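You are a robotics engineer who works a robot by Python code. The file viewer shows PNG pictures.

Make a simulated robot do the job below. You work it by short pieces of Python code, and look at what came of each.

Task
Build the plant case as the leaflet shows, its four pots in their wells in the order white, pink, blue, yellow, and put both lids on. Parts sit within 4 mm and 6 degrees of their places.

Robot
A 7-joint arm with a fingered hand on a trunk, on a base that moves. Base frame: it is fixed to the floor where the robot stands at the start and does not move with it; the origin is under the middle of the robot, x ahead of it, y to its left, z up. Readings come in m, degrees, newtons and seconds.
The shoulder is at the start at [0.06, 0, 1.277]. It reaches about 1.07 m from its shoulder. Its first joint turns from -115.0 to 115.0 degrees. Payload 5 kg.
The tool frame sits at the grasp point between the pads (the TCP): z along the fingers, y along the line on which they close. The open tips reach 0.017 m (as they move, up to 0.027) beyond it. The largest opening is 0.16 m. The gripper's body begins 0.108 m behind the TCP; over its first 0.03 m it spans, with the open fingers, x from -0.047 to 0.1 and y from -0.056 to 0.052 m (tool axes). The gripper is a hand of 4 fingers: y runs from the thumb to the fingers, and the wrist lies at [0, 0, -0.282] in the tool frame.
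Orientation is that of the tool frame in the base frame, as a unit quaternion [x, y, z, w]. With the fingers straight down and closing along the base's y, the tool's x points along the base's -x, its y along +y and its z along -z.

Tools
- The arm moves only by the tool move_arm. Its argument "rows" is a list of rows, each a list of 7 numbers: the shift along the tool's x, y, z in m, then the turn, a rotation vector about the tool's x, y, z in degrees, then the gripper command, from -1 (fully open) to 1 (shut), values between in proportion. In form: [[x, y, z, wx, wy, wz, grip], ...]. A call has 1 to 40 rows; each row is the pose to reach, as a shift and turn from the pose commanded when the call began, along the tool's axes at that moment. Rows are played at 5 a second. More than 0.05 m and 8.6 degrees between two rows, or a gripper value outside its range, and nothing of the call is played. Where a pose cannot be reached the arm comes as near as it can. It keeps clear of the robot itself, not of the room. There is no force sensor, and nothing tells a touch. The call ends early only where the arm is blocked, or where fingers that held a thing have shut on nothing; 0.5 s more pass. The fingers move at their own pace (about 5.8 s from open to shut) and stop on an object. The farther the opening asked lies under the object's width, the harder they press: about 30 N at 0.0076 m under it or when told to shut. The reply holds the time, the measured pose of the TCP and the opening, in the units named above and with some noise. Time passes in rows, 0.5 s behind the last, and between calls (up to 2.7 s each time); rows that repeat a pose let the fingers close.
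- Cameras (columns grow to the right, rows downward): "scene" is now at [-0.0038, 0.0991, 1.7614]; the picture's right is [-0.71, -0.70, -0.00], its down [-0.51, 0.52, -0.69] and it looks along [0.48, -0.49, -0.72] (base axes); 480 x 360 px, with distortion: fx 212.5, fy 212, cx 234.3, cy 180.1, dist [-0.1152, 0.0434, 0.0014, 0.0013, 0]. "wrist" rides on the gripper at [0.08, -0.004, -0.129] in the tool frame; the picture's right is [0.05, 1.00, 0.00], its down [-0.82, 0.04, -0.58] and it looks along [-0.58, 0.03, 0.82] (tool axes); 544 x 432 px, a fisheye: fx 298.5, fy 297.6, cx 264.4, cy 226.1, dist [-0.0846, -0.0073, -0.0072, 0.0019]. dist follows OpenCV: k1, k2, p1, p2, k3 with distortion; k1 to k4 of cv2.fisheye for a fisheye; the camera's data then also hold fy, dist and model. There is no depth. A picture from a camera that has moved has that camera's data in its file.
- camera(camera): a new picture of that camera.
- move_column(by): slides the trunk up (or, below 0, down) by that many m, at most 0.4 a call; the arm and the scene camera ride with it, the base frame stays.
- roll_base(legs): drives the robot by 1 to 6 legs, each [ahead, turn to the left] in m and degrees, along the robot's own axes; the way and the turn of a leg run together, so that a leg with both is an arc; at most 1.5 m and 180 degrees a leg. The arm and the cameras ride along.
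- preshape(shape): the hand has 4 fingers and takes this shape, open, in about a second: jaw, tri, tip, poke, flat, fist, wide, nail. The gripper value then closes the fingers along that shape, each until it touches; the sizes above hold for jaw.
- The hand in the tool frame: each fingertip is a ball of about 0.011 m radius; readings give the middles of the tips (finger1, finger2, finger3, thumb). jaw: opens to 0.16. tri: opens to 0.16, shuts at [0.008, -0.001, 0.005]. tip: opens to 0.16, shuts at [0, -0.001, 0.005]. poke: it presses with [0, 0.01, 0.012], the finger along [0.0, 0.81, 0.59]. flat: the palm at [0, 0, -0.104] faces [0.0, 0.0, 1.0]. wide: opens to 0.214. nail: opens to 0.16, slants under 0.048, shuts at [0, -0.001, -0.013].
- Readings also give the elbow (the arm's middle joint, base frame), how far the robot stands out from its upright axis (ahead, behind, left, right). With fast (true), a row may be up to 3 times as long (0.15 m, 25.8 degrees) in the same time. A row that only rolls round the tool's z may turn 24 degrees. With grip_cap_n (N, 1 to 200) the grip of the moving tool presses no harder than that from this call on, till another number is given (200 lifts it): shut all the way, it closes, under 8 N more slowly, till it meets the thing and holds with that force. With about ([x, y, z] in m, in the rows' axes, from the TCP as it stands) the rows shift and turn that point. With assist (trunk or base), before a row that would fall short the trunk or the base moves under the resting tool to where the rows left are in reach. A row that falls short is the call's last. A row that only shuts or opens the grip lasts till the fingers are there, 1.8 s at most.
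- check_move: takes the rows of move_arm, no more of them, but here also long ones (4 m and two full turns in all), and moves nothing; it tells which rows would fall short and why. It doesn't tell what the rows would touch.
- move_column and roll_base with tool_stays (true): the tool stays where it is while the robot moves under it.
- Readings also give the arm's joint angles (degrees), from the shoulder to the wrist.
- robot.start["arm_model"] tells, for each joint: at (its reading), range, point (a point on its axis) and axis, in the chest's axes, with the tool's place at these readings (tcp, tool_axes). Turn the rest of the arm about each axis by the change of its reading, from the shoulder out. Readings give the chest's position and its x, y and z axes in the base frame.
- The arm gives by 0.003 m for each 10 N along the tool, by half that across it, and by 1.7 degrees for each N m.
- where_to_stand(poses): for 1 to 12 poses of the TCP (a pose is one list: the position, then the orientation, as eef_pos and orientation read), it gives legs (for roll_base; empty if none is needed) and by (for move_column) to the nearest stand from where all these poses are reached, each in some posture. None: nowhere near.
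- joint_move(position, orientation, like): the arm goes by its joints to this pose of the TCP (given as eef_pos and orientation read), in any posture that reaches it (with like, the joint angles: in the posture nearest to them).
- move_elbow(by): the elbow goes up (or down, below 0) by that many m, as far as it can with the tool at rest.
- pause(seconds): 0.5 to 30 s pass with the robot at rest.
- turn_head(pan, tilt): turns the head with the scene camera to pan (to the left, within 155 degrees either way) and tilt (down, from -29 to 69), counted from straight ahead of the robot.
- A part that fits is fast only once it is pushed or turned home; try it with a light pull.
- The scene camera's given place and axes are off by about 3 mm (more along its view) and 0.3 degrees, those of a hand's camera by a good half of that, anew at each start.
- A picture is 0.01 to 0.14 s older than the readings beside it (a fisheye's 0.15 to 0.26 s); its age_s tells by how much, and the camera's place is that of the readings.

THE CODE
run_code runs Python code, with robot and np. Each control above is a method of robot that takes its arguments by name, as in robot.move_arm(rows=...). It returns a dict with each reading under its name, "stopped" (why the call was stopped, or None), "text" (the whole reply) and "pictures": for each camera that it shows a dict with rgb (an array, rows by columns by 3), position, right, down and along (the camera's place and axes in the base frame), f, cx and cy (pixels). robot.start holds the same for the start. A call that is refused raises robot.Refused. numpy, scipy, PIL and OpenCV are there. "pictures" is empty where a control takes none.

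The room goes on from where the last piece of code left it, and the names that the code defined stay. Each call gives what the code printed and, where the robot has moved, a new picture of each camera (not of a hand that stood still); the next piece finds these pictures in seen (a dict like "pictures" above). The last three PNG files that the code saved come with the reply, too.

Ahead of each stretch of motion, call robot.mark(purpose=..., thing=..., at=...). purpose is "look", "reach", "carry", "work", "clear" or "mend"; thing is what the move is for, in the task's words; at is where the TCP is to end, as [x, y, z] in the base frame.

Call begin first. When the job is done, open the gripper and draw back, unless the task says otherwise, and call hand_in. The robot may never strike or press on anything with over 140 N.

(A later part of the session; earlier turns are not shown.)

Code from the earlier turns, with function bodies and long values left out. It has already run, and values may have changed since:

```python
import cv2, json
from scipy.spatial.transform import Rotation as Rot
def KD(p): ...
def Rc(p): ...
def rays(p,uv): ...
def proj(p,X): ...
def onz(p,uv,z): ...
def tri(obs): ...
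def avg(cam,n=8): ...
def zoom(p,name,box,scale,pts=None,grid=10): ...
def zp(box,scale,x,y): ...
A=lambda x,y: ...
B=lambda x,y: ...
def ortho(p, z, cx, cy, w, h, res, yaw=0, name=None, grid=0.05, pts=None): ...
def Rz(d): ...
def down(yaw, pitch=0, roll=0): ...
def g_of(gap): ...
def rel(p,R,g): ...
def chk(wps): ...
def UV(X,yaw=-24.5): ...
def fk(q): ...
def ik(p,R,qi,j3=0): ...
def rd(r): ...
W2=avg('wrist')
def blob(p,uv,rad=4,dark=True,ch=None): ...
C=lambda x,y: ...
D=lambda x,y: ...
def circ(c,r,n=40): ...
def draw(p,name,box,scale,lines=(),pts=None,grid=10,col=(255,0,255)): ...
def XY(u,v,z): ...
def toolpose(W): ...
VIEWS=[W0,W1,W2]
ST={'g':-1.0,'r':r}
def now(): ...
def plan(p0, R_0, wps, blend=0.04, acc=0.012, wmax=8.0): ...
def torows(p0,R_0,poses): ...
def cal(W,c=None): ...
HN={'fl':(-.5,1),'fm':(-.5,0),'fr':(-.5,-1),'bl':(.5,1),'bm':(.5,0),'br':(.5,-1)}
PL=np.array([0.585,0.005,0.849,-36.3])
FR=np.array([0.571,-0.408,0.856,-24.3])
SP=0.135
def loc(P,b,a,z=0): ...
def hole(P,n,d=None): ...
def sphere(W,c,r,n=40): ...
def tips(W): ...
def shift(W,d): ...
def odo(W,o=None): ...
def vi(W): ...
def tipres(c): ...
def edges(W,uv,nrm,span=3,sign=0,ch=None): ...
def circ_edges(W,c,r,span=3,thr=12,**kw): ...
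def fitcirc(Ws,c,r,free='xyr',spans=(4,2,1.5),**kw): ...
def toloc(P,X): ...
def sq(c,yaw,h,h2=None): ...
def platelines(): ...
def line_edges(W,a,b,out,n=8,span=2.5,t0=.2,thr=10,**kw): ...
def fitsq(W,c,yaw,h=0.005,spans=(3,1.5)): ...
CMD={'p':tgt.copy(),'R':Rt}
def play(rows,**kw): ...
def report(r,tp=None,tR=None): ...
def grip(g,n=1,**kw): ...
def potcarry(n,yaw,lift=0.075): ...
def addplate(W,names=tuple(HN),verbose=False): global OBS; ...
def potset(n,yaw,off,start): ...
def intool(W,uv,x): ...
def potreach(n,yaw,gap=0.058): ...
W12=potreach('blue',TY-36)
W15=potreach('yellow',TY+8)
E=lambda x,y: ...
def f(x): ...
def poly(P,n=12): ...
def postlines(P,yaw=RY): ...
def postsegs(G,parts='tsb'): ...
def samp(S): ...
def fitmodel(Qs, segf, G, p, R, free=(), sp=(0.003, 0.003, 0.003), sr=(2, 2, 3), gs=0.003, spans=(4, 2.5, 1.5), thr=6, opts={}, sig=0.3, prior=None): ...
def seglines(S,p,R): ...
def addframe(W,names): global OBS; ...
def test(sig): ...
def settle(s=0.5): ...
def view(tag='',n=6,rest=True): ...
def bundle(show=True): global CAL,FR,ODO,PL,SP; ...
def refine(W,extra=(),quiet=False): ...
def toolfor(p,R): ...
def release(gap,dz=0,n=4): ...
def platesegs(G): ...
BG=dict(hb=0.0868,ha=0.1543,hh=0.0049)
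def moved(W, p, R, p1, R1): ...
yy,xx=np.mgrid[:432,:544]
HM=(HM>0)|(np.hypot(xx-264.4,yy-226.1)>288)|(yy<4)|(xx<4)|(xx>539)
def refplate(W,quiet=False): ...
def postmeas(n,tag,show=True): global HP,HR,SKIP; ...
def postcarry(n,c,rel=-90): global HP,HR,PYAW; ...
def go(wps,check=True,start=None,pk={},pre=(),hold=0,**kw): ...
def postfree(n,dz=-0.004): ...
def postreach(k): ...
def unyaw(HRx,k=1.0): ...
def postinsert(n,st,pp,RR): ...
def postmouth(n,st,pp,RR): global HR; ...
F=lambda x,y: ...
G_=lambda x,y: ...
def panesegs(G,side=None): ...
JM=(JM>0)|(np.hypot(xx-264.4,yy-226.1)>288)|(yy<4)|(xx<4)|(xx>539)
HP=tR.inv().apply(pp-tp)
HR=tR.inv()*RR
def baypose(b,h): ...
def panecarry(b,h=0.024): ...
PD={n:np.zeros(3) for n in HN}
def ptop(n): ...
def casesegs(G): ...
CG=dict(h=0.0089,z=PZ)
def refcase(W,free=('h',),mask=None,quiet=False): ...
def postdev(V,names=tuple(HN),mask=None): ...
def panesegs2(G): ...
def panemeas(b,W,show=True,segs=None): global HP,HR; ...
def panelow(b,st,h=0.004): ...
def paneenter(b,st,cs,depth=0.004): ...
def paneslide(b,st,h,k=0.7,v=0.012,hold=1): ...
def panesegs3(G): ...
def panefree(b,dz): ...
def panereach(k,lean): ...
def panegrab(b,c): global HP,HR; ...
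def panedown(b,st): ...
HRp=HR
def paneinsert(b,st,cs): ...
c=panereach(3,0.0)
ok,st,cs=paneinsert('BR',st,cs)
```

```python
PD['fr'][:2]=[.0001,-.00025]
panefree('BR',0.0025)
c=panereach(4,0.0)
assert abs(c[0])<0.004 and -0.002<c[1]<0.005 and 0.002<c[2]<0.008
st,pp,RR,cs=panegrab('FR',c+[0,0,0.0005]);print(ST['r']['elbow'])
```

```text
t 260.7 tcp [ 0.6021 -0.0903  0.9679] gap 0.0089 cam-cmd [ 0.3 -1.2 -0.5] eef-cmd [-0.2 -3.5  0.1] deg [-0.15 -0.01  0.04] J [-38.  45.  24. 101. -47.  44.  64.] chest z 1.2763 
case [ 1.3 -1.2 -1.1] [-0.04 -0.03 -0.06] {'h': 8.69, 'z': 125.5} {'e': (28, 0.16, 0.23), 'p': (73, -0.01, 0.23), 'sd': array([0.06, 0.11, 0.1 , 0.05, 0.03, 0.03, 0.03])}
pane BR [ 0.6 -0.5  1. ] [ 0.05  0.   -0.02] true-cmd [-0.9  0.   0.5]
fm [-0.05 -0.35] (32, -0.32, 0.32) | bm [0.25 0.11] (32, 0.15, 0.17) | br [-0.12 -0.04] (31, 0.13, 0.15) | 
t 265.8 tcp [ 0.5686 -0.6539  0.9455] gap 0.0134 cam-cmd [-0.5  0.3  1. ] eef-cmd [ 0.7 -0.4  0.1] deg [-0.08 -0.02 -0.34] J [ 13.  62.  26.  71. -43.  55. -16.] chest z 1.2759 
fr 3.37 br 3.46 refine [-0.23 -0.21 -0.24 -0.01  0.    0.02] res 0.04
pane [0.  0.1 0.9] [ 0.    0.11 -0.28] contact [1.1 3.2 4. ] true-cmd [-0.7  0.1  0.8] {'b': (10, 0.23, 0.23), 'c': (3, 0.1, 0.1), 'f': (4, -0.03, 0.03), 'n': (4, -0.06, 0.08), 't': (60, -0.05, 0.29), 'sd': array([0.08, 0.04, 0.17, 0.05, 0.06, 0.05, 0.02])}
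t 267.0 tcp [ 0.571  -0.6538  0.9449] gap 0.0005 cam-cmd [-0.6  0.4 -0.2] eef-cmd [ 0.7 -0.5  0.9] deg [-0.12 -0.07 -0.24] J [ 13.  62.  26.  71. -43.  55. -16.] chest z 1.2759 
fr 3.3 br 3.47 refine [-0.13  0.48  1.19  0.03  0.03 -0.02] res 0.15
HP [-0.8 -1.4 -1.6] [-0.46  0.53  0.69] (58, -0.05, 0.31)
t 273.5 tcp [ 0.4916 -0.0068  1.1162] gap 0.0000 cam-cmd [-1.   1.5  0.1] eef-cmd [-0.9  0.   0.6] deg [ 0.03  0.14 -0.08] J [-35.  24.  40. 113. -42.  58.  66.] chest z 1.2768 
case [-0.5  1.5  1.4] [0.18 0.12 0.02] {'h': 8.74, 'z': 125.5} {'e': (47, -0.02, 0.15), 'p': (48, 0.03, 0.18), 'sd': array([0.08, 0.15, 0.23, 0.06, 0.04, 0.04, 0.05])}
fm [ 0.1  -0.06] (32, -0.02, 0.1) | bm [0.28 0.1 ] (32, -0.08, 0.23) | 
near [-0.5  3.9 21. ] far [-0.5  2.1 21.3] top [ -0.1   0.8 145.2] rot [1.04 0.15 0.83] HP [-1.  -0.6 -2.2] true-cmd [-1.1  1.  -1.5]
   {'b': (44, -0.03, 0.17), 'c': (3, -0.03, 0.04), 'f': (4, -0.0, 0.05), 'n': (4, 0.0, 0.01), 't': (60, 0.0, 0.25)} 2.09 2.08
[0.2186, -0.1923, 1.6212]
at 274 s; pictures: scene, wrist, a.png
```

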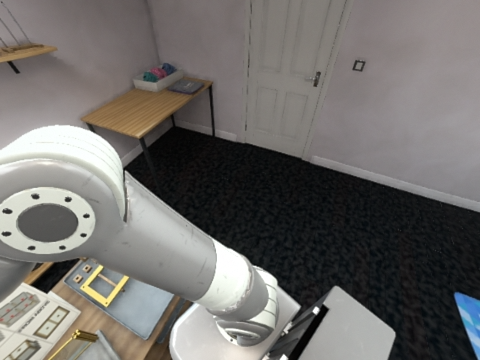

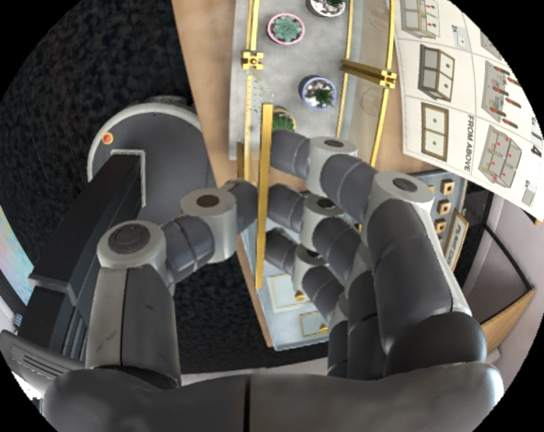

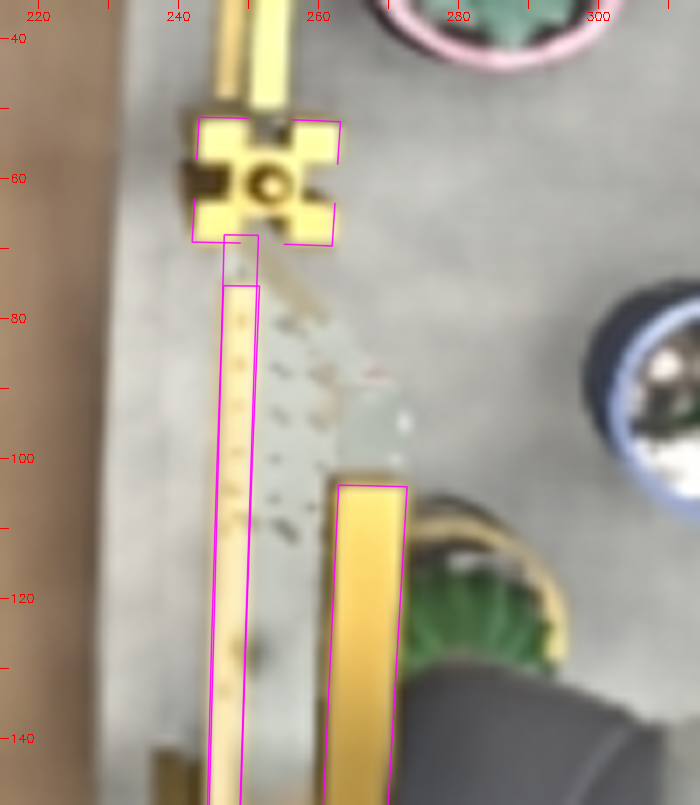

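```python
ok,st,cs=paneinsert('FR',st,cs);print(ok)
```

```text
t 274.8 tcp [ 0.4935 -0.0086  1.0976] gap 0.0001 cam-cmd [ 0.5  0.3 -1.3] eef-cmd [ 0.2 -0.2  1. ] deg [-0.18 -0.18  0.14] J [-36.  25.  38. 114. -44.  55.  70.] chest z 1.2768 
case [ 1.   0.1 -0.4] [ 0.05  0.03 -0.04] {'h': 8.63, 'z': 125.5} {'e': (44, 0.02, 0.09), 'p': (48, 0.02, 0.15), 'sd': array([0.08, 0.14, 0.21, 0.06, 0.04, 0.04, 0.05])}
fm [ 0.03 -0.04] (32, 0.12, 0.15) | bm [0.05 0.04] (32, -0.03, 0.14) | 
near [-0.4 -0.5  5. ] far [-0.4 -0.9  5.1] top [ -0.4  -0.5 129. ] rot [-0.1   0.02  0.19] HP [-1.  -0.6 -2.7] true-cmd [-0.6  0.4 -0.9]
   {'b': (44, -0.08, 0.23), 'c': (3, -0.03, 0.03), 'f': (4, -0.02, 0.08), 'n': (4, -0.01, 0.02), 't': (59, 0.01, 0.24)} 2.07 2.03
t 276.3 tcp [ 0.4917 -0.0074  1.0893] gap 0.0001 cam-cmd [-0.8  1.1 -0.6] eef-cmd [-1.3 -0.2 -0.2] deg [-0.2  -0.31  0.12] J [-37.  26.  38. 115. -45.  54.  72.] chest z 1.2768 
case [-0.3  0.3 -0.5] [ 0.04  0.01 -0.08] {'h': 8.69, 'z': 125.5} {'e': (44, -0.02, 0.14), 'p': (48, -0.0, 0.21), 'sd': array([0.07, 0.14, 0.19, 0.06, 0.04, 0.04, 0.05])}
fm [ 0.03 -0.06] (32, 0.05, 0.22) | bm [-0.01  0.09] (32, 0.04, 0.19) | 
near [ 0.1  0.5 -3.1] far [ 0.1 -0.  -3.1] top [  0.1   0.2 120.9] rot [ 0.02 -0.02  0.23] HP [-1.  -0.5 -2.6] true-cmd [-0.5  0.8 -0.1]
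   {'b': (44, -0.01, 0.13), 'c': (3, 0.0, 0.03), 'f': (4, -0.02, 0.04), 'n': (4, -0.0, 0.01), 't': (60, 0.02, 0.26)} 2.06 2.06
t 279.5 tcp [ 0.4919 -0.0076  0.9681] gap 0.0005 cam-cmd [0.2 0.8 3.6] eef-cmd [0.1 0.2 3.6] deg [-0.1  -0.28  0.22] J [-45.  39.  28. 116. -55.  39.  89.] chest z 1.2788 
case [0.6 0.5 0.5] [ 0.19  0.01 -0.14] {'h': 8.68, 'z': 125.5} {'e': (31, 0.01, 0.12), 'p': (72, -0.03, 0.26), 'sd': array([0.06, 0.12, 0.1 , 0.05, 0.03, 0.03, 0.03])}
top over plate 124.2 true-cmd [-0.3  0.5  3.1]
True
at 280 s; pictures: scene, wrist, a.png
```

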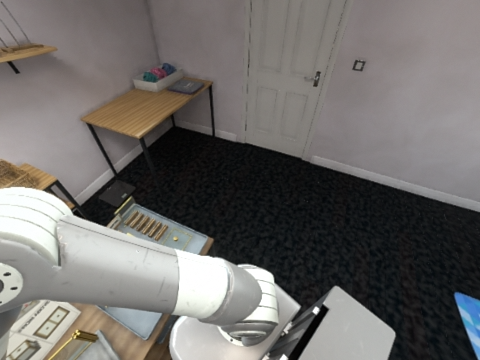

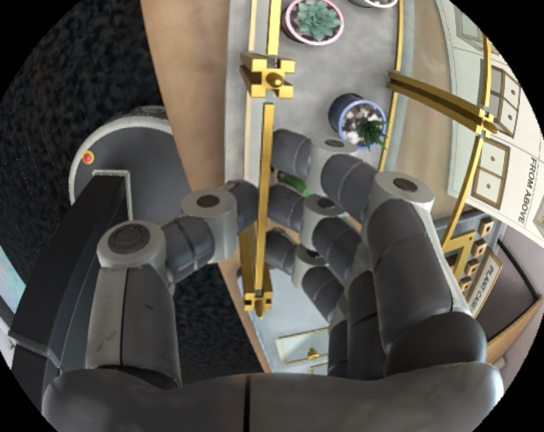

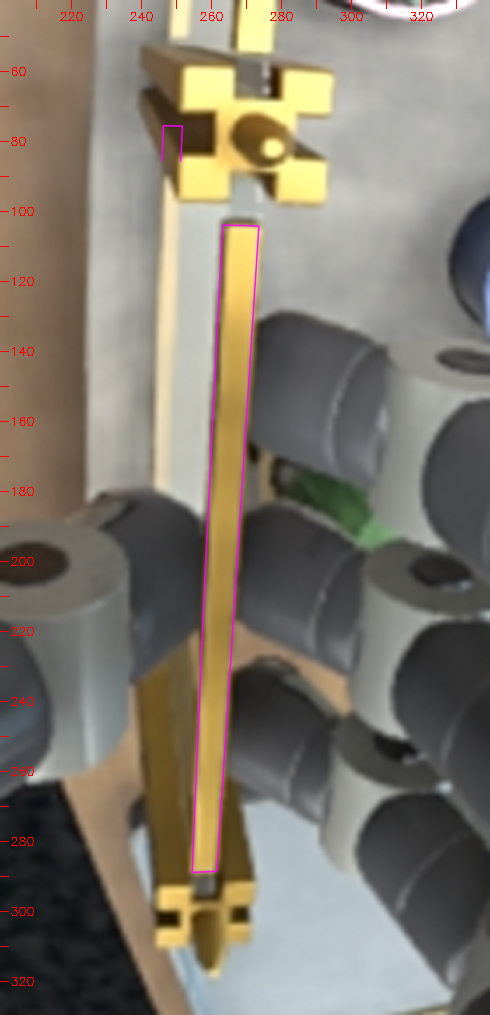

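```python
HRp=HRp*Rot.from_rotvec((HRp.inv()*HR).as_rotvec()*0.6)
panefree('FR',0.0025)
c=panereach(5,0.0)
assert abs(c[0])<0.004 and -0.002<c[1]<0.005 and 0.002<c[2]<0.008
st,pp,RR,cs=panegrab('R',c+[0,0,0.001]);print(ST['r']['elbow'])
```

```text
t 280.4 tcp [ 0.4904 -0.0079  0.9673] gap 0.0083 cam-cmd [-1.3  0.5  0.3] eef-cmd [-0.6 -0.5  0.5] deg [-0.14 -0.13  0.31] J [-45.  39.  28. 116. -55.  39.  89.] chest z 1.2777 
case [-0.7 -0.   0.2] [ 0.18  0.1  -0.09] {'h': 8.6, 'z': 125.5} {'e': (31, 0.1, 0.19), 'p': (70, -0.01, 0.21), 'sd': array([0.06, 0.12, 0.1 , 0.05, 0.03, 0.02, 0.03])}
pane FR [-0.2  0.5  1.2] [-0.1   0.   -0.04] true-cmd [-0.8  0.8 -0. ]
fm [ 0.07 -0.06] (32, -0.01, 0.22) | fr [-0.11  0.06] (32, 0.09, 0.14) | bm [0.26 0.14] (31, -0.08, 0.13) | 
t 285.9 tcp [ 0.6059 -0.6698  0.9458] gap 0.0121 cam-cmd [0.  0.5 1.3] eef-cmd [ 0.7 -0.9  1.9] deg [-0.25  0.2  -0.05] J [ 11.  68.  30.  59. -49.  63. -19.] chest z 1.2785 
fr 3.3 br 3.53 refine [-0.31  0.03  0.11  0.    0.01  0.  ] res 0.01
pane [0.3 0.1 0.9] [ 0.09  0.09 -0.18] contact [0.5 3.1 4.6] true-cmd [-0.3  0.5  1.4] {'b': (10, 0.06, 0.12), 'c': (3, 0.08, 0.08), 'f': (4, -0.06, 0.1), 'n': (4, -0.06, 0.1), 't': (60, -0.06, 0.32), 'sd': array([0.08, 0.04, 0.18, 0.05, 0.06, 0.05, 0.02])}
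t 287.0 tcp [ 0.6077 -0.6698  0.9435] gap 0.0028 cam-cmd [-0.3  0.9 -0.4] eef-cmd [ 0.  -1.5 -0.2] deg [-0.24  0.25 -0.14] J [ 11.  68.  30.  58. -49.  63. -19.] chest z 1.2784 
fr 3.3 br 3.49 refine [-0.7   0.05  0.96  0.02  0.05  0.03] res 0.08
HP [ 0.  -1.2 -3.4] [-1.53  0.12  0.06] (58, -0.1, 0.29)
t 293.1 tcp [ 0.5039 -0.1004  1.1142] gap 0.0027 cam-cmd [-1.7  0.6 -0.1] eef-cmd [-0.5 -1.3  1.7] deg [0.03 0.15 0.04] J [  0.  30.  63. 118. -46.  55. -32.] chest z 1.278 
case [-1.1 -0.  -1. ] [-0.03  0.27  0.02] {'h': 8.66, 'z': 125.5} {'e': (62, -0.08, 0.12), 'p': (71, 0.01, 0.2), 'sd': array([0.08, 0.09, 0.18, 0.04, 0.04, 0.03, 0.05])}
fl [ 0.18 -0.13] (29, 0.11, 0.16) | fm [-0.07 -0.05] (32, -0.01, 0.16) | fr [0.16 0.14] (32, -0.01, 0.11) | 
near [ 1.1  0.4 23.5] far [ 1.1  0.1 24.1] top [  1.8  -0.1 147.8] rot [0.17 0.3  0.13] HP [-0.1 -0.1 -4.6] true-cmd [-1.9  0.5  0.5]
   {'b': (44, 0.04, 0.18), 'c': (3, -0.06, 0.06), 'f': (4, -0.03, 0.03), 'n': (4, -0.0, 0.02), 't': (60, 0.01, 0.22)} 1.98 1.97
[0.2088, -0.3123, 1.6042]
at 293 s; pictures: scene, wrist, a.png
```

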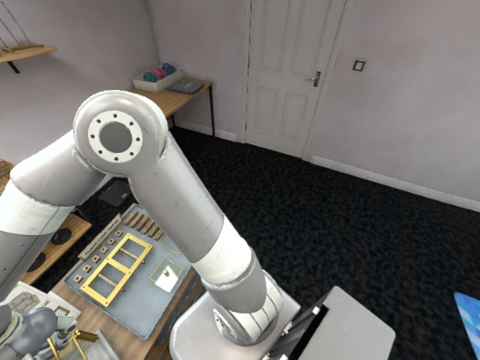

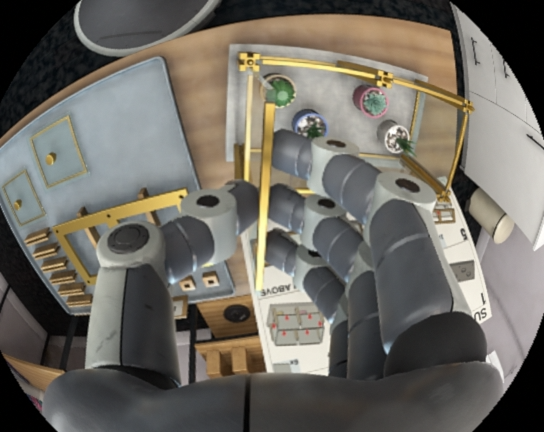

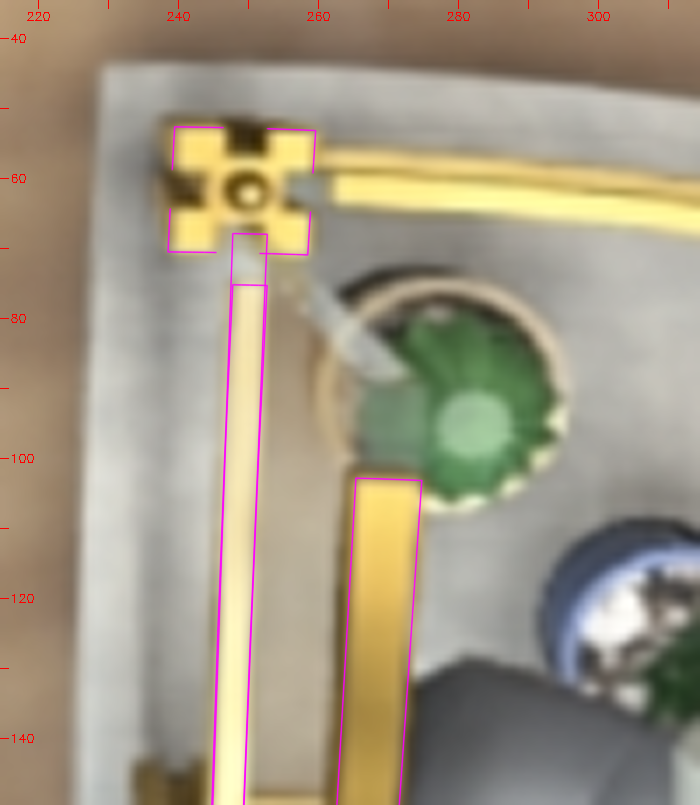

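```python
ok,st,cs=paneinsert('R',st,cs);print(ok)
if ok: panefree('R',0.0025)
```

```text
t 294.6 tcp [ 0.5065 -0.1015  1.0939] gap 0.0027 cam-cmd [-0.4  0.6 -0.5] eef-cmd [ 0.1 -0.1 -0.4] deg [-0.21  0.08  0.17] J [ -2.  32.  60. 118. -48.  52. -30.] chest z 1.278 
case [-0.3 -0.7 -1.1] [-0.08  0.3   0.09] {'h': 8.58, 'z': 125.5} {'e': (63, -0.07, 0.13), 'p': (74, 0.07, 0.19), 'sd': array([0.08, 0.09, 0.16, 0.04, 0.04, 0.03, 0.04])}
fl [ 0.   -0.46] (30, 0.23, 0.23) | fm [-0.03  0.02] (32, -0.07, 0.24) | fr [0.1  0.12] (32, -0.07, 0.11) | 
near [-0.5 -0.4  3.3] far [-0.5 -0.6  3.9] top [  0.1  -0.7 127.6] rot [0.11 0.27 0.08] HP [-0.1 -0.1 -4.7] true-cmd [-1.5  1.1  0. ]
   {'b': (44, 0.05, 0.21), 'c': (3, -0.03, 0.03), 'f': (4, -0.02, 0.03), 'n': (4, 0.01, 0.03), 't': (60, 0.02, 0.23)} 1.97 1.95
t 295.9 tcp [ 0.5055 -0.1025  1.0875] gap 0.0027 cam-cmd [-1.1 -0.1  0.6] eef-cmd [ 0.6 -0.1  1. ] deg [-0.24  0.11  0.14] J [ -2.  32.  60. 118. -48.  51. -29.] chest z 1.278 
case [-1.2 -1.8 -0.7] [-0.1   0.32  0.02] {'h': 8.58, 'z': 125.5} {'e': (61, -0.08, 0.12), 'p': (76, 0.06, 0.25), 'sd': array([0.08, 0.09, 0.15, 0.04, 0.04, 0.03, 0.05])}
fl [-0.2  -0.32] (31, 0.29, 0.29) | fm [-0.02 -0.04] (32, -0.09, 0.17) | fr [0.13 0.17] (32, -0.13, 0.18) | 
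near [-0.3  0.1 -3.4] far [-0.3 -0.1 -3. ] top [  0.2  -0.7 120.8] rot [0.32 0.21 0.11] HP [-0.1 -0.1 -4.8] true-cmd [-1.3  1.3  0.7]
   {'b': (44, -0.03, 0.26), 'c': (3, -0.02, 0.02), 'f': (4, -0.01, 0.04), 'n': (4, 0.01, 0.02), 't': (60, 0.03, 0.2)} 1.97 1.97
t 299.0 tcp [ 0.5042 -0.102   0.9654] gap 0.0026 cam-cmd [-2.   0.7  3.8] eef-cmd [-1.  -0.9  5.3] deg [ 0.05 -0.18  0.27] J [-14.  43.  44. 120. -60.  36. -14.] chest z 1.2775 
case [-1.6 -0.4 -0.2] [-0.03  0.08  0.1 ] {'h': 8.74, 'z': 125.5} {'e': (57, -0.02, 0.1), 'p': (79, -0.02, 0.24), 'sd': array([0.06, 0.06, 0.07, 0.02, 0.03, 0.02, 0.03])}
top over plate 124.1 true-cmd [-0.8  1.2  3.9]
True
t 299.9 tcp [ 0.5045 -0.1029  0.9639] gap 0.0097 cam-cmd [-1.8 -0.1 -0.2] eef-cmd [-1.4 -0.  -0. ] deg [ 0.05 -0.03  0.24] J [-14.  43.  44. 120. -60.  36. -14.] chest z 1.2778 
case [-0.8 -0.6 -0.1] [-0.04  0.22  0.06] {'h': 8.66, 'z': 125.5} {'e': (56, -0.04, 0.11), 'p': (86, -0.05, 0.28), 'sd': array([0.06, 0.06, 0.07, 0.02, 0.03, 0.02, 0.03])}
pane R [-0.2  0.6  0.4] [-0.17  0.   -0.11] true-cmd [-1.5  0.4 -0.4]
fm [-0.21 -0.29] (32, -0.17, 0.25) | fr [0.07 0.24] (32, 0.18, 0.2) | bl [0.31 0.19] (19, 0.01, 0.07) | br [-0.65 -0.11] (30, -0.09, 0.17) |
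at 300 s; pictures: scene, wrist, a.png
```

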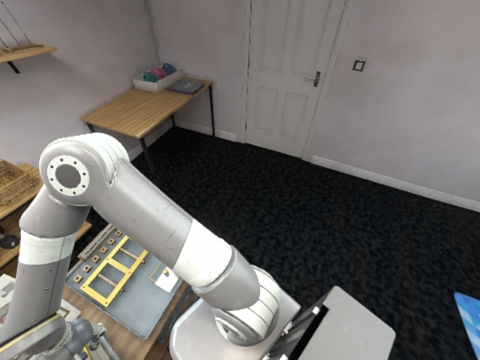

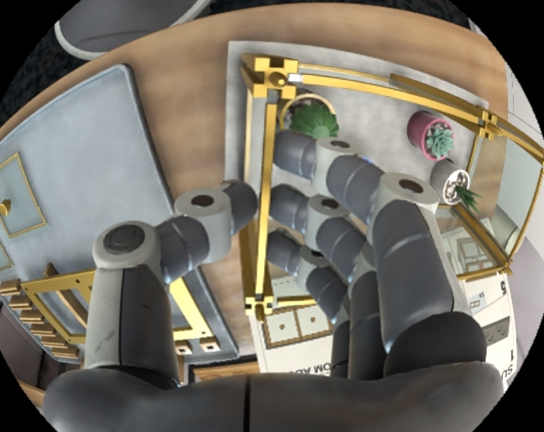

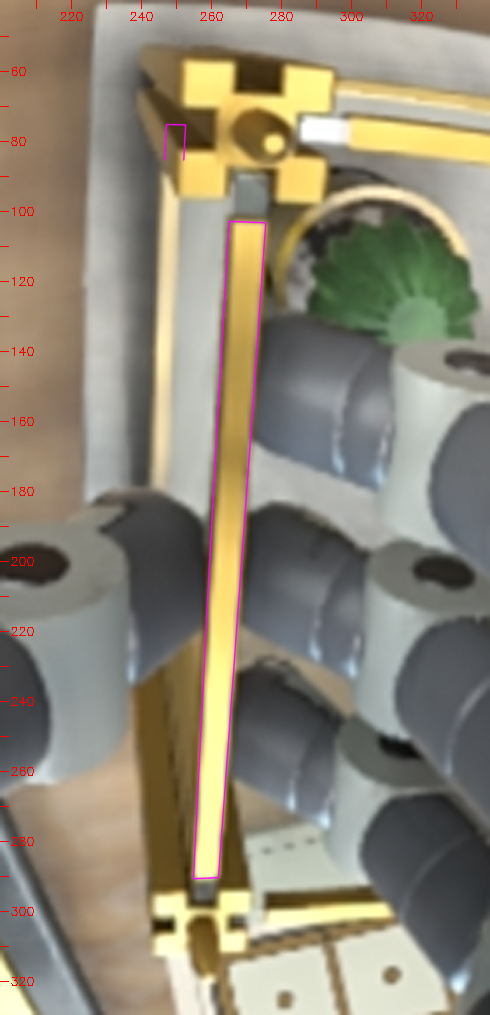

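```python
FG=dict(hb=0.0785,ha=0.146,ib=0.055,ia=0.1225,m=0.0105,r=0.0033)
def framesegs(G,holes=False):
    hb,ha,ib,ia,m=G['hb'],G['ha'],G['ib'],G['ia'],G['m'];A_=lambda *a:np.array(a,float);S=[]
    for s in(1,-1):
        S.append((A_(s*hb,-ha,0),A_(s*hb,ha,0),A_(s,0,0),36,.02,'o'));S.append((A_(-hb,s*ha,0),A_(hb,s*ha,0),A_(0,s,0),20,.03,'o'))
        S.append((A_(-ib,s*ia,0),A_(ib,s*ia,0),A_(0,-s,0),14,.05,'i'));S.append((A_(-ib,s*m,0),A_(ib,s*m,0),A_(0,s,0),14,.05,'i'))
        for t in(1,-1): S.append((A_(t*ib,s*m,0),A_(t*ib,s*ia,0),A_(-t,0,0),14,.05,'i'))
    if holes:
        for n in HN:
            c=A_(HN[n][0]*SP,HN[n][1]*SP,0)
            for k in range(12):
                R=Rz(30*k).as_matrix();S.append((c+R@[G['r'],-1e-4,0],c+R@[G['r'],1e-4,0],R@[-1,0,0],1,.5,'h'))
    return S
FO=dict(sign=-1,ch=[.7,.6,-.4]);FOPT={'o':FO,'i':FO,'h':FO}
Qs=[cal(refine(W,quiet=True)) for W in VIEWS if W.get('tag') in('above post1','at post2','at post4','at post5','at post6')]
for Q in Qs: Q['mask']=HM
Qs.append(cal(refine(W2,quiet=True)))
pp,RR,G2,info=fitmodel(Qs,lambda G:framesegs(G,True),FG,FR[:3],Rz(FR[3]),free=('hb','ha','ib','ia','m','r'),sp=(.001,.001,.001),sr=(.2,.2,.2),opts=FOPT,spans=(4,2.5,1.5));print(pp-FR[:3],(RR*Rz(-FR[3])).as_rotvec(degrees=True),{k:round(float(v)*1000,2) for k,v in G2.items()},info);FG=G2
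L=seglines(framesegs(FG),FR[:3],Rz(FR[3]));L=[np.linspace(a,b,2) for l in L for a,b in zip(np.linspace(l[0],l[1],4)[:-1],np.linspace(l[0],l[1],4)[1:])]
draw(cal(refine(W12)),'a.png',(150,220,390,380),5.5,L+[l-[0,0,0.008] for l in L])
draw(cal(refine(W15)),'b.png',(150,230,390,380),5.5,L+[l-[0,0,0.008] for l in L])
zoom(W15,'c.png',(20,0,220,170),6)
```

```text
[ 0.0001 -0.     -0.0002] [-0.1056 -0.0465 -0.0238] {'hb': 78.33, 'ha': 145.48, 'ib': 56.25, 'ia': 123.79, 'm': 11.19, 'r': 3.24} {'h': (263, -0.03, 0.15), 'i': (459, -0.0, 0.14), 'o': (413, 0.03, 0.17), 'sd': array([0.02, 0.02, 0.04, 0.02, 0.03, 0.01, 0.03, 0.04, 0.03, 0.04, 0.03, 0.03])}
refine [-1.89  0.62  4.14 -0.01  0.05 -0.01] res 0.03
refine [ 1.31  2.19  3.3   0.03 -0.05  0.03] res 0.04
at 300 s; pictures: a.png, b.png, c.png
```

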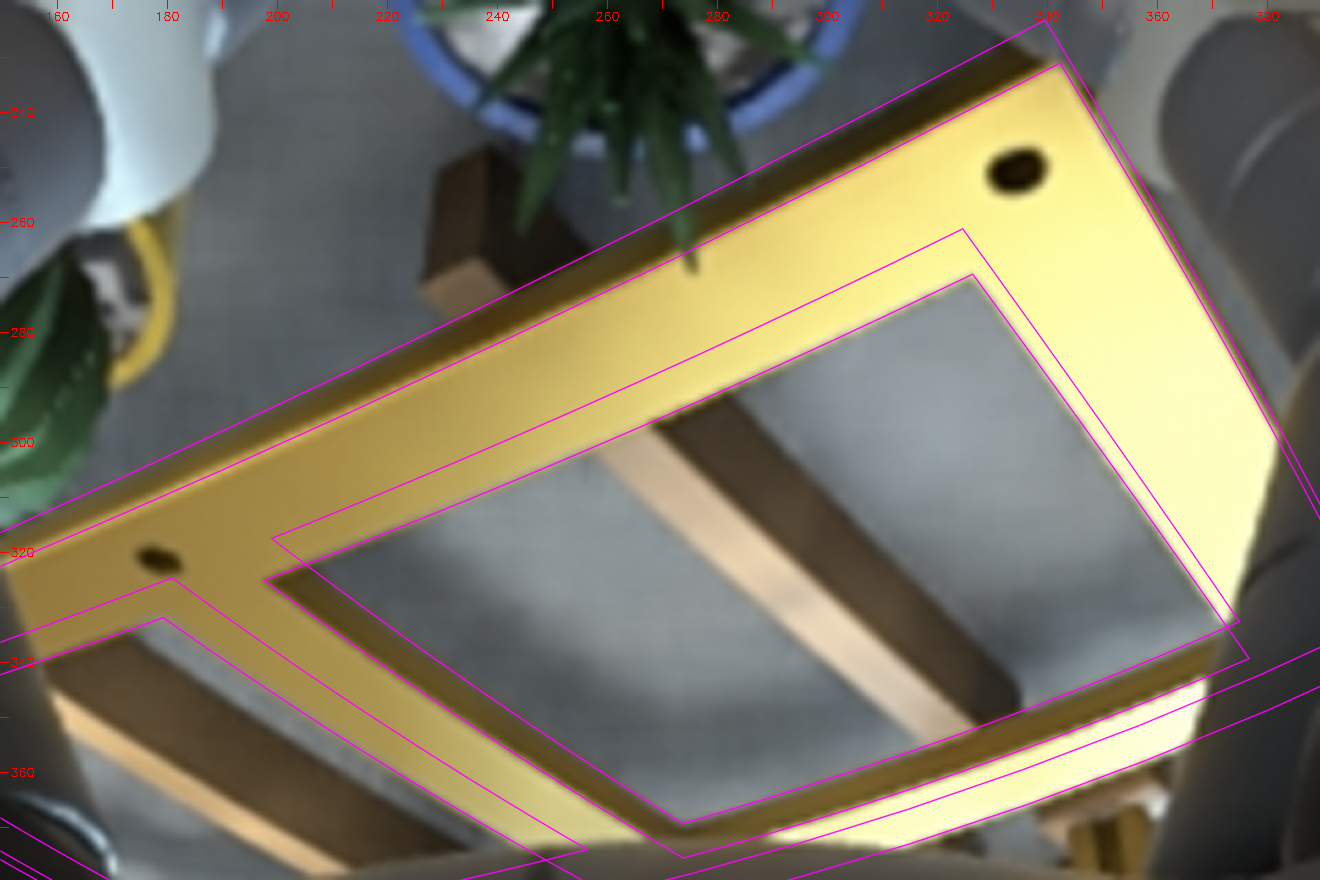

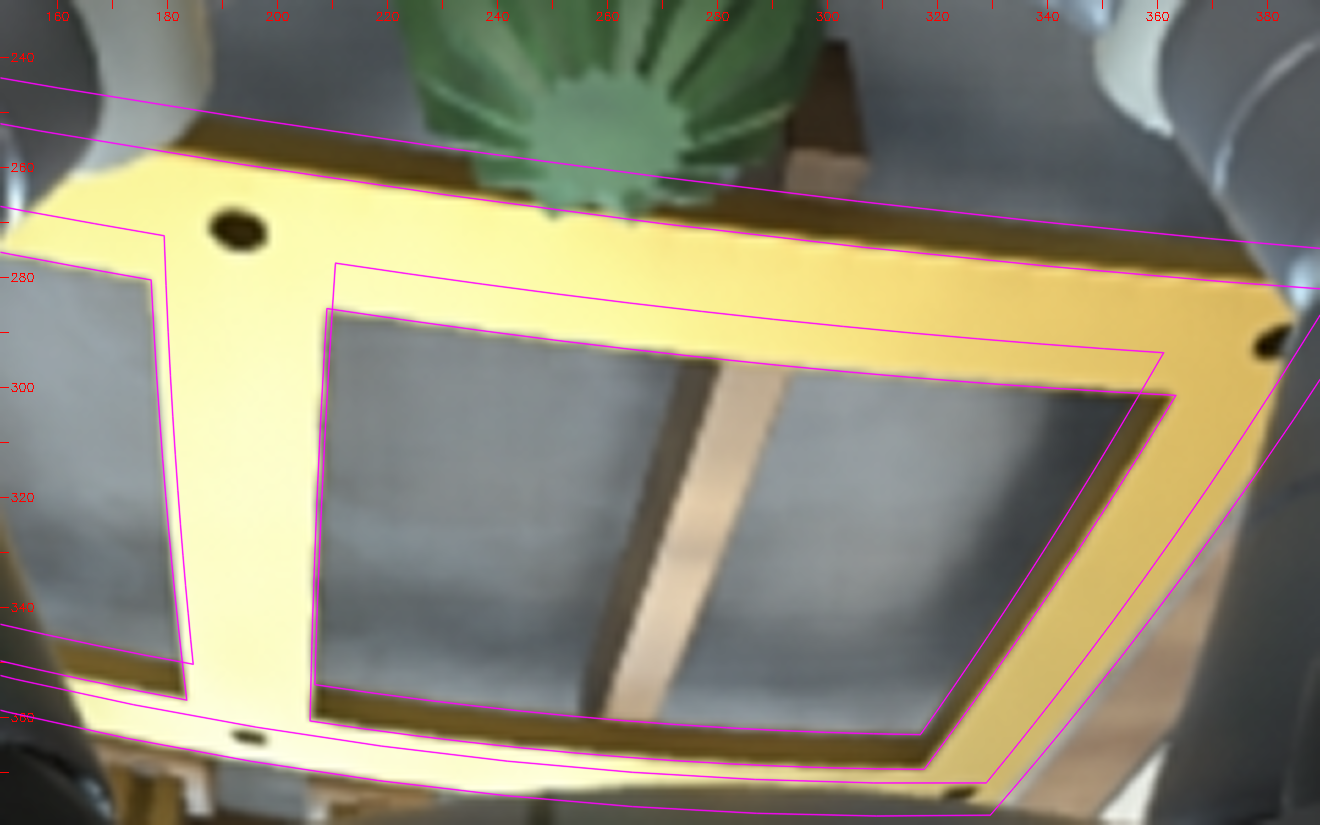

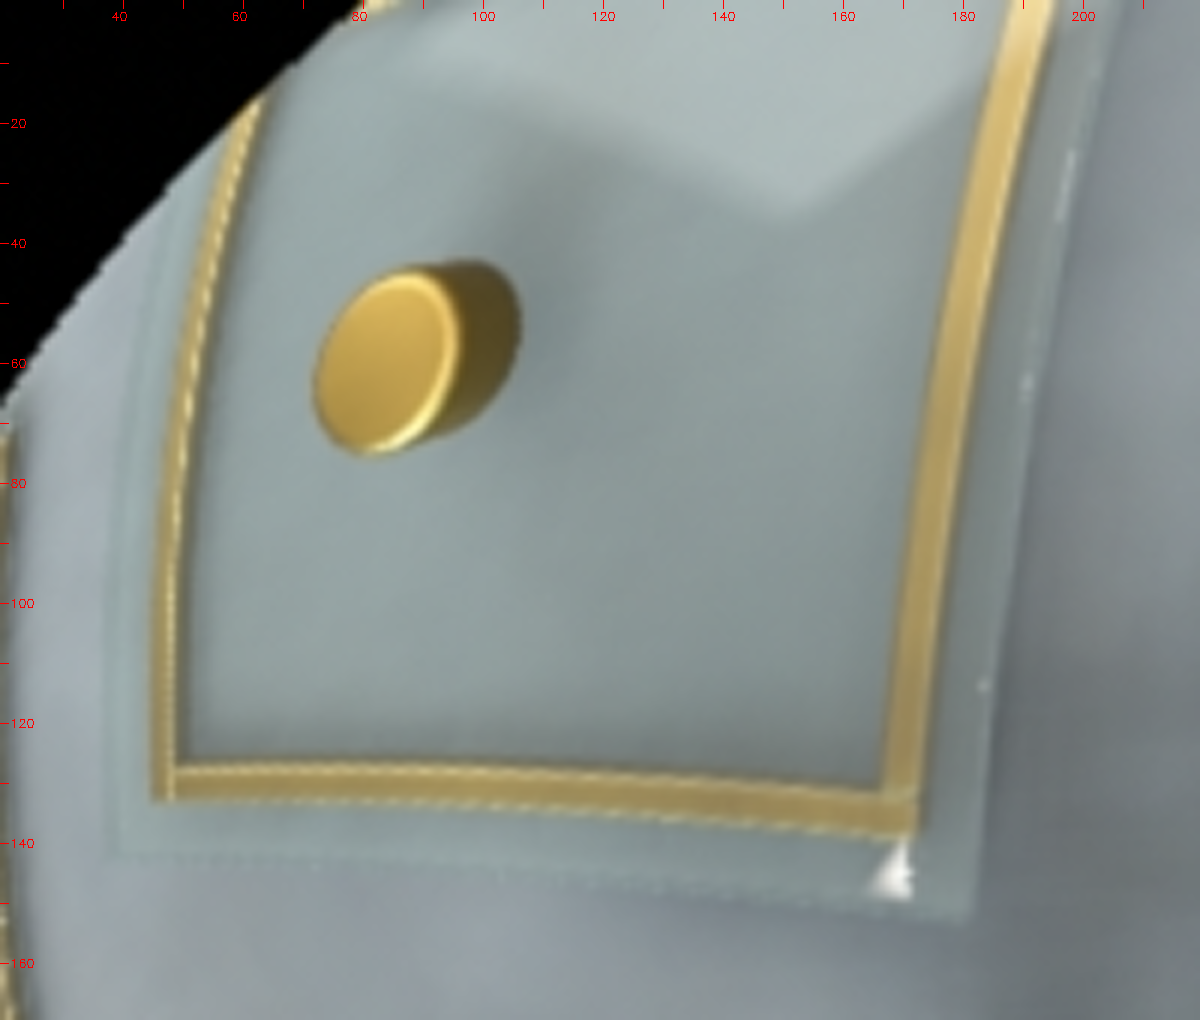

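```python
FT=0.0065
Rg=down(FR[3],0,2.5);pg=FR[:3]+[0,0,-FT/2]-Rg.apply([0,-0.0005,0.0045])-[-0.0008,0.0006,0.0006]
robot.mark(purpose='reach',thing='top frame',at=list(pg))
go([dict(p=CMD['p']+[0,0,0.06],b=0.03,g=g_of(0.016)),dict(p=np.r_[pg[:2],1.0],R=Rg,b=0.05,g=g_of(0.038)),dict(p=pg+[0,0,0.025]),dict(p=pg,v=0.012)],hold=3)
def fitframe(V,p,R,mask,sp=(.003,.003,.003),sr=(2,2,2),spans=(6,4,2.5,1.5)):
    Q=cal(V);Q['mask']=mask
    return fitmodel([Q],lambda G:framesegs(G,True),FG,p,R,sp=sp,sr=sr,opts=FOPT,spans=spans,thr=12)
JM2=np.zeros((432,544),np.uint8)
for P_ in ([(250,172),(205,172),(145,188),(140,218),(70,222),(55,370),(185,390),(165,285),(250,240)],[(280,122),(340,125),(460,170),(490,300),(500,380),(345,390),(345,310),(275,280)],[(0,365),(544,355),(544,432),(0,432)]): cv2.fillPoly(JM2,[np.array(P_)],1)
JM2=(JM2>0)|(np.hypot(xx-264.4,yy-226.1)>288)|(yy<4)|(xx<4)|(xx>539)
W=view('at frame');tp,tR=toolpose(W)
pp,RR,_,info=fitframe(W,FR[:3],Rz(FR[3]),JM2,sp=(.001,)*3,sr=(.15,)*3,spans=(4,2.5,1.5));c=tR.inv().apply(pp+[0,0,-FT/2]-tp)
print(np.round((pp-FR[:3])*1000,1),(RR*Rz(-FR[3])).as_rotvec(degrees=True),'bar in tool',np.round(c*1000,1),(Rg.inv()*Rz(FR[3])*(tR.inv()*RR).inv()).as_rotvec(degrees=True),info)
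def fine(L,n=4): return [np.array([a,b]) for l in L for a,b in zip(np.linspace(l[0],l[1],n)[:-1],np.linspace(l[0],l[1],n)[1:])]
draw(cal(W),'a.png',(0,40,544,340),2.6,fine(seglines(framesegs(FG),pp,RR)))
```

```text
t 303.8 tcp [ 0.5718 -0.4078  0.856 ] gap 0.0392 cam-cmd [-0.6 -0.7  0.1] eef-cmd [-0.2 -1.3 -0.2] deg [-0.07  0.03 -0.1 ] J [  7.  65.  38.  92. -65.  48. -67.] chest z 1.2776 
[ 0.8 -1.4 -0.6] [-0.0051 -0.0976  0.0116] bar in tool [-0.6 -0.3  4.6] [0.1111 0.0909 0.1163] {'h': (48, 0.31, 0.34), 'i': (57, 0.32, 0.34), 'o': (78, 0.17, 0.2), 'sd': array([0.03, 0.04, 0.04, 0.03, 0.04, 0.02])}
at 304 s; pictures: scene, wrist, a.png
```

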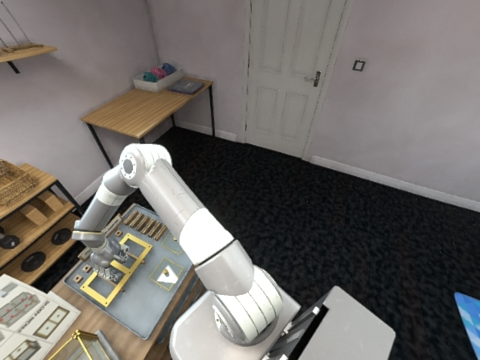

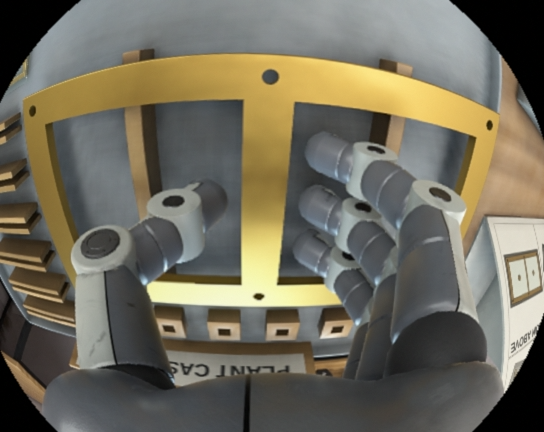

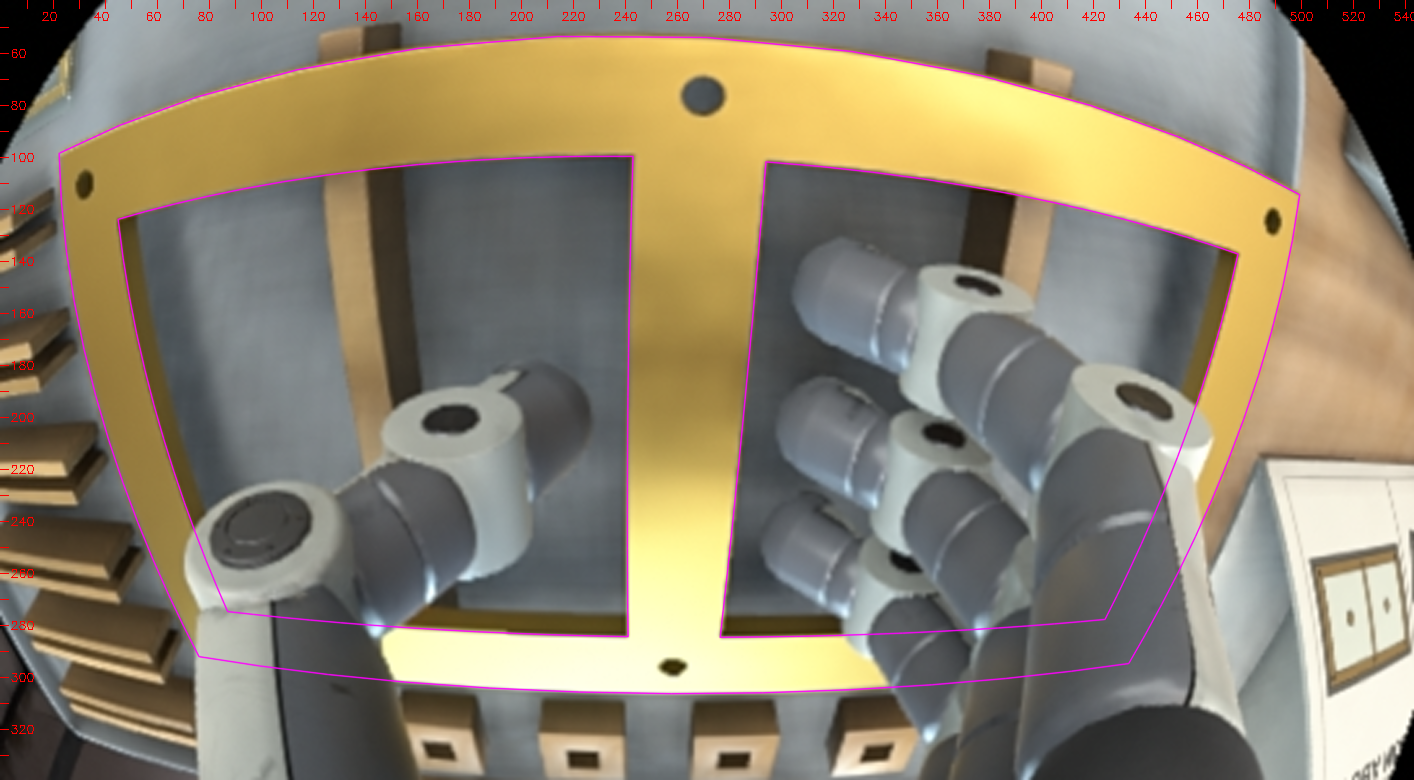

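```python
r=play([[0,0,0,0,0,0,1.0]]*2,grip_cap_n=30);report(r);print(r['fingertips'])
W=view('frame gripped');tp,tR=toolpose(W)
pp,RR,_,info=fitframe(W,pp,RR,JM|JM2);HP=tR.inv().apply(pp-tp);HR=tR.inv()*RR
print(np.round((pp-FR[:3])*1000,1),(Rz(-FR[3])*RR).as_rotvec(degrees=True),'HP',np.round(HP*1000,1),info)
assert 0.017<r['finger_gap']<0.025 and np.degrees((Rz(-FR[3])*RR).magnitude())<2.5 and abs(HP[2]-0.0013)<0.002
CC=lambda h:np.mean([ptop(n) for n in HN],0)+[0,0,FT+h]
pt,Rt=toolfor(CC(0.034),Rz(PL[3]))
robot.mark(purpose='carry',thing='top frame',at=list(pt-[0,0,0.034]))
go([dict(p=CMD['p']+[0,0,0.015],v=0.008),dict(p=CMD['p']+XY(-0.04,0,0.175),b=0.05,v=0.035),dict(p=pt+[0,0,0.02],R=Rt,b=0.01,v=0.035),dict(p=pt,v=0.008)],hold=3,pk=dict(acc=0.008))
def framemeas(tag,show=True):
    global HP,HR
    W=view(tag);tp,tR=toolpose(W);pp,RR,_,info=fitframe(W,tp+tR.apply(HP),tR*HR,JM|JM2);HP=tR.inv().apply(pp-tp);HR=tR.inv()*RR
    print('HP',np.round(HP*1000,1),info);return W,pp,RR
W,pp,RR=framemeas('frame hover');print(np.round(Rz(-PL[3]).apply(pp-CC(0))*1000,1),(Rz(-PL[3])*RR).as_rotvec(degrees=True))
draw(cal(W),'a.png',(0,20,544,340),2.6,fine(seglines(framesegs(FG),pp,RR))+fine(seglines(casesegs(CG),PL[:3],Rz(PL[3]))))
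```

```text
t 305.7 tcp [ 0.5717 -0.4077  0.8556] gap 0.0199 cam-cmd [-0.7 -0.5 -0.3] eef-cmd [-0.2 -1.1 -0.7] deg [ 0.01  0.02 -0.12] J [  7.  65.  38.  92. -65.  48. -67.] chest z 1.2776 
[[0.0308, 0.0178, 0.006], [-0.0004, 0.0184, 0.0063], [-0.0296, 0.0183, 0.0057], [0.0007, -0.0211, 0.0031]]
[ 0.7 -2.1 -0.7] [-0.0085  0.0011  0.0254] HP [-0.9 -1.   1. ] {'h': (47, 0.36, 0.4), 'i': (55, 0.26, 0.28), 'o': (76, 0.17, 0.26), 'sd': array([0.03, 0.05, 0.04, 0.03, 0.04, 0.02])}
t 311.2 tcp [0.5845 0.0066 1.0118] gap 0.0195 cam-cmd [-0.8 -0.6 -1.3] eef-cmd [ 1.1 -0.6 -1.5] deg [0.13 0.13 0.12] J [-30.  50.  46.  97. -59.  59. -20.] chest z 1.2781 
HP [-0.8 -1.1  1.3] {'h': (47, 0.31, 0.36), 'i': (54, 0.38, 0.38), 'o': (69, 0.56, 0.56), 'sd': array([0.03, 0.05, 0.05, 0.04, 0.04, 0.02])}
[-0.3 -1.  32.5] [-0.9499 -0.4374  0.2724]
at 311 s; pictures: scene, wrist, a.png
```

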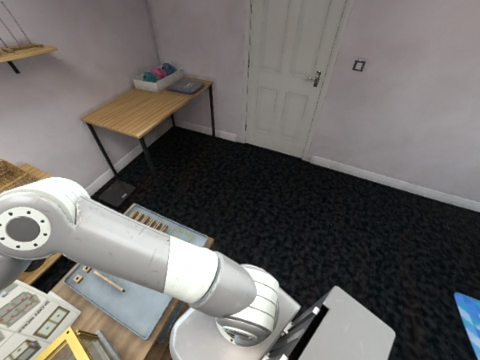

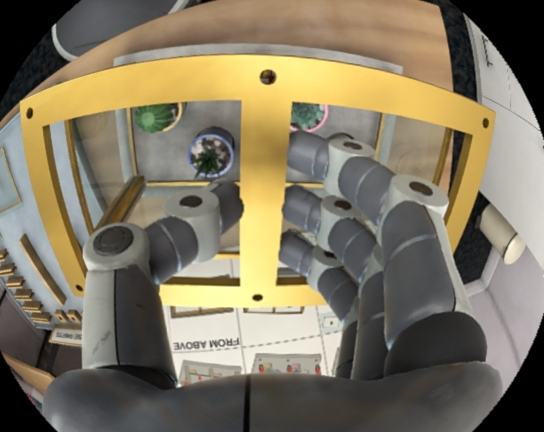

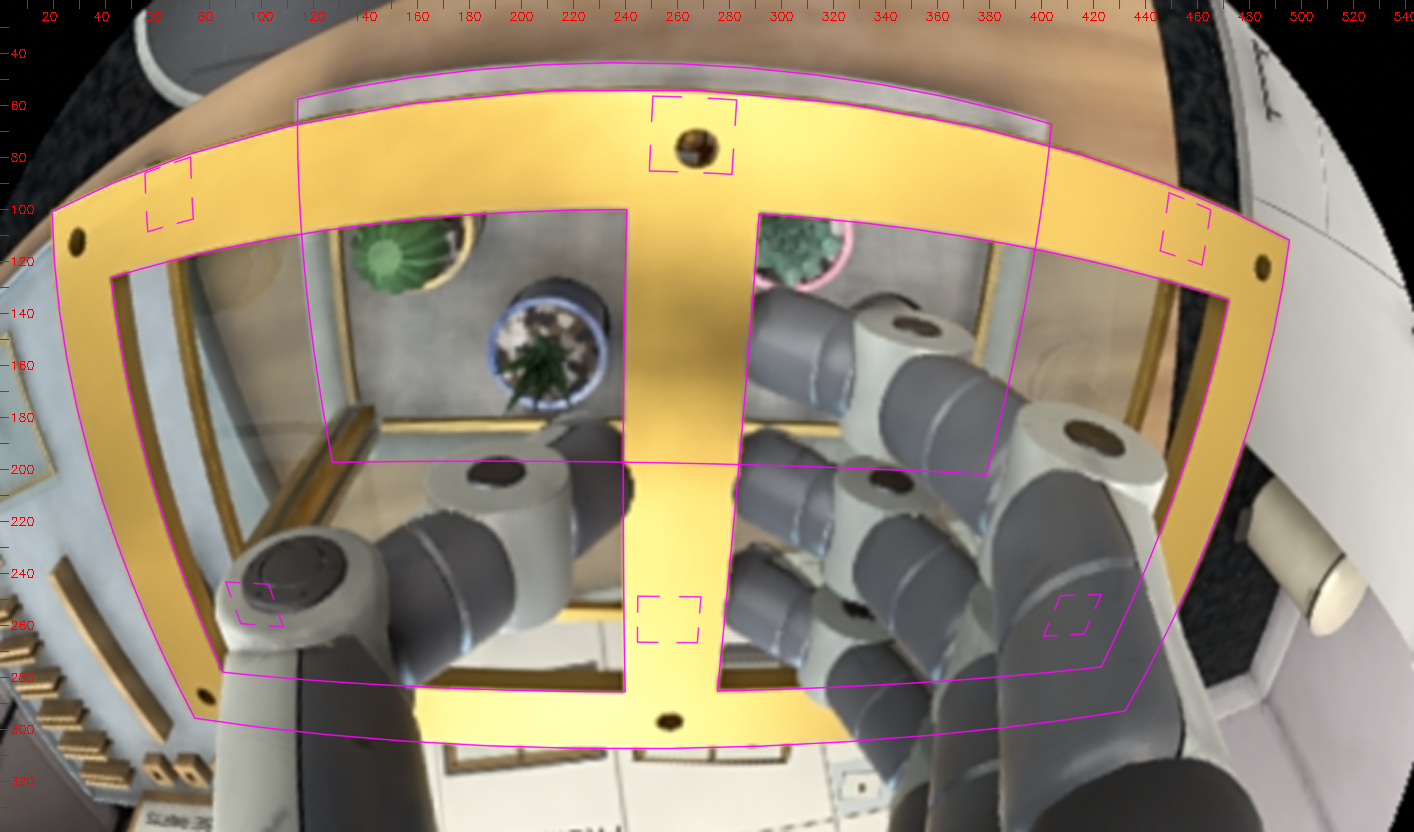

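```python
def framemask(W,pp,RR):
    Q=cal(W);M=np.zeros((432,544),np.uint8)
    for z in(0,-FT):
        m=np.zeros_like(M);cv2.fillPoly(m,[np.round(proj(Q,pp+RR.apply(poly(sq([0,0,z],0,FG['hb'],FG['ha']),30)))).astype(np.int32)],1)
        for s in(1,-1): cv2.fillPoly(m,[np.round(proj(Q,pp+RR.apply(poly(sq([0,s*0.0675,z],0,FG['ib']),20)))).astype(np.int32)],0)
        M|=m
    return cv2.dilate(M,np.ones((7,7),np.uint8))>0
def framerel(W,pp,RR,show=True):
    Q=cal(W);Q['mask']=framemask(W,pp,RR)|JM|JM2
    p2,R2,G2,info=fitmodel([Q],lambda G:[(a,b,o,n*4,.005,k) for a,b,o,n,t,k in platesegs(G)],BG,PL[:3],Rz(PL[3]),sp=(.001,.001,.001),sr=(.08,.08,.15),spans=(3,2,1.5),opts={'e':dict(sign=-1,ch=[0,.4,.9])},thr=6,sig=0.4)
    print('plate',np.round((p2-PL[:3])*1000,1),np.round((R2*Rz(-PL[3])).as_rotvec(degrees=True),2),info)
    V=moved(W,p2,R2,PL[:3],Rz(PL[3]));tp,tR=toolpose(V);pp=tp+tR.apply(HP);RR=tR*HR
    E_={n:Rz(-PL[3]).apply(pp+RR.apply([HN[n][0]*SP,HN[n][1]*SP,-FT])-ptop(n))*1000 for n in HN}
    print({n:np.round(e,1) for n,e in E_.items()});print('rot',np.round((Rz(-PL[3])*RR).as_rotvec(degrees=True),2),'true-cmd',np.round((tp-CMD['p'])*1000,1))
    if show:
        draw(cal(V),'a.png',(250,58,286,94),20,[circ(ptop('fm'),0.0028),circ(ptop('fm')+[0,0,0.0135],0.0012)])
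        draw(cal(V),'b.png',(0,20,544,340),2.6,fine(seglines(platesegs(BG),PL[:3],Rz(PL[3])))+[circ(loc(PL,0.0248,-0.0428,0.0315),0.0223)])
    return (tp,tR),E_
st,E_=framerel(W,pp,RR)
```

```text
plate [-1.7 -0.8 -1.2] [-0.04  0.    0.01] {'e': (177, 0.01, 0.1), 'sd': array([0.04, 0.14, 0.16, 0.08, 0.08, 0.03])}
{'fl': array([-0. ,  0.3, 31. ]), 'fm': array([ 0.5,  0.2, 33.2]), 'fr': array([ 1.3,  0.2, 35.4]), 'bl': array([-0.2,  0.6, 32. ]), 'bm': array([ 0.8,  0.9, 34.2]), 'br': array([ 1.6,  0.5, 36.3])}
rot [-0.92 -0.42  0.26] true-cmd [ 0.9  0.1 -0. ]
at 311 s; pictures: a.png, b.png
```

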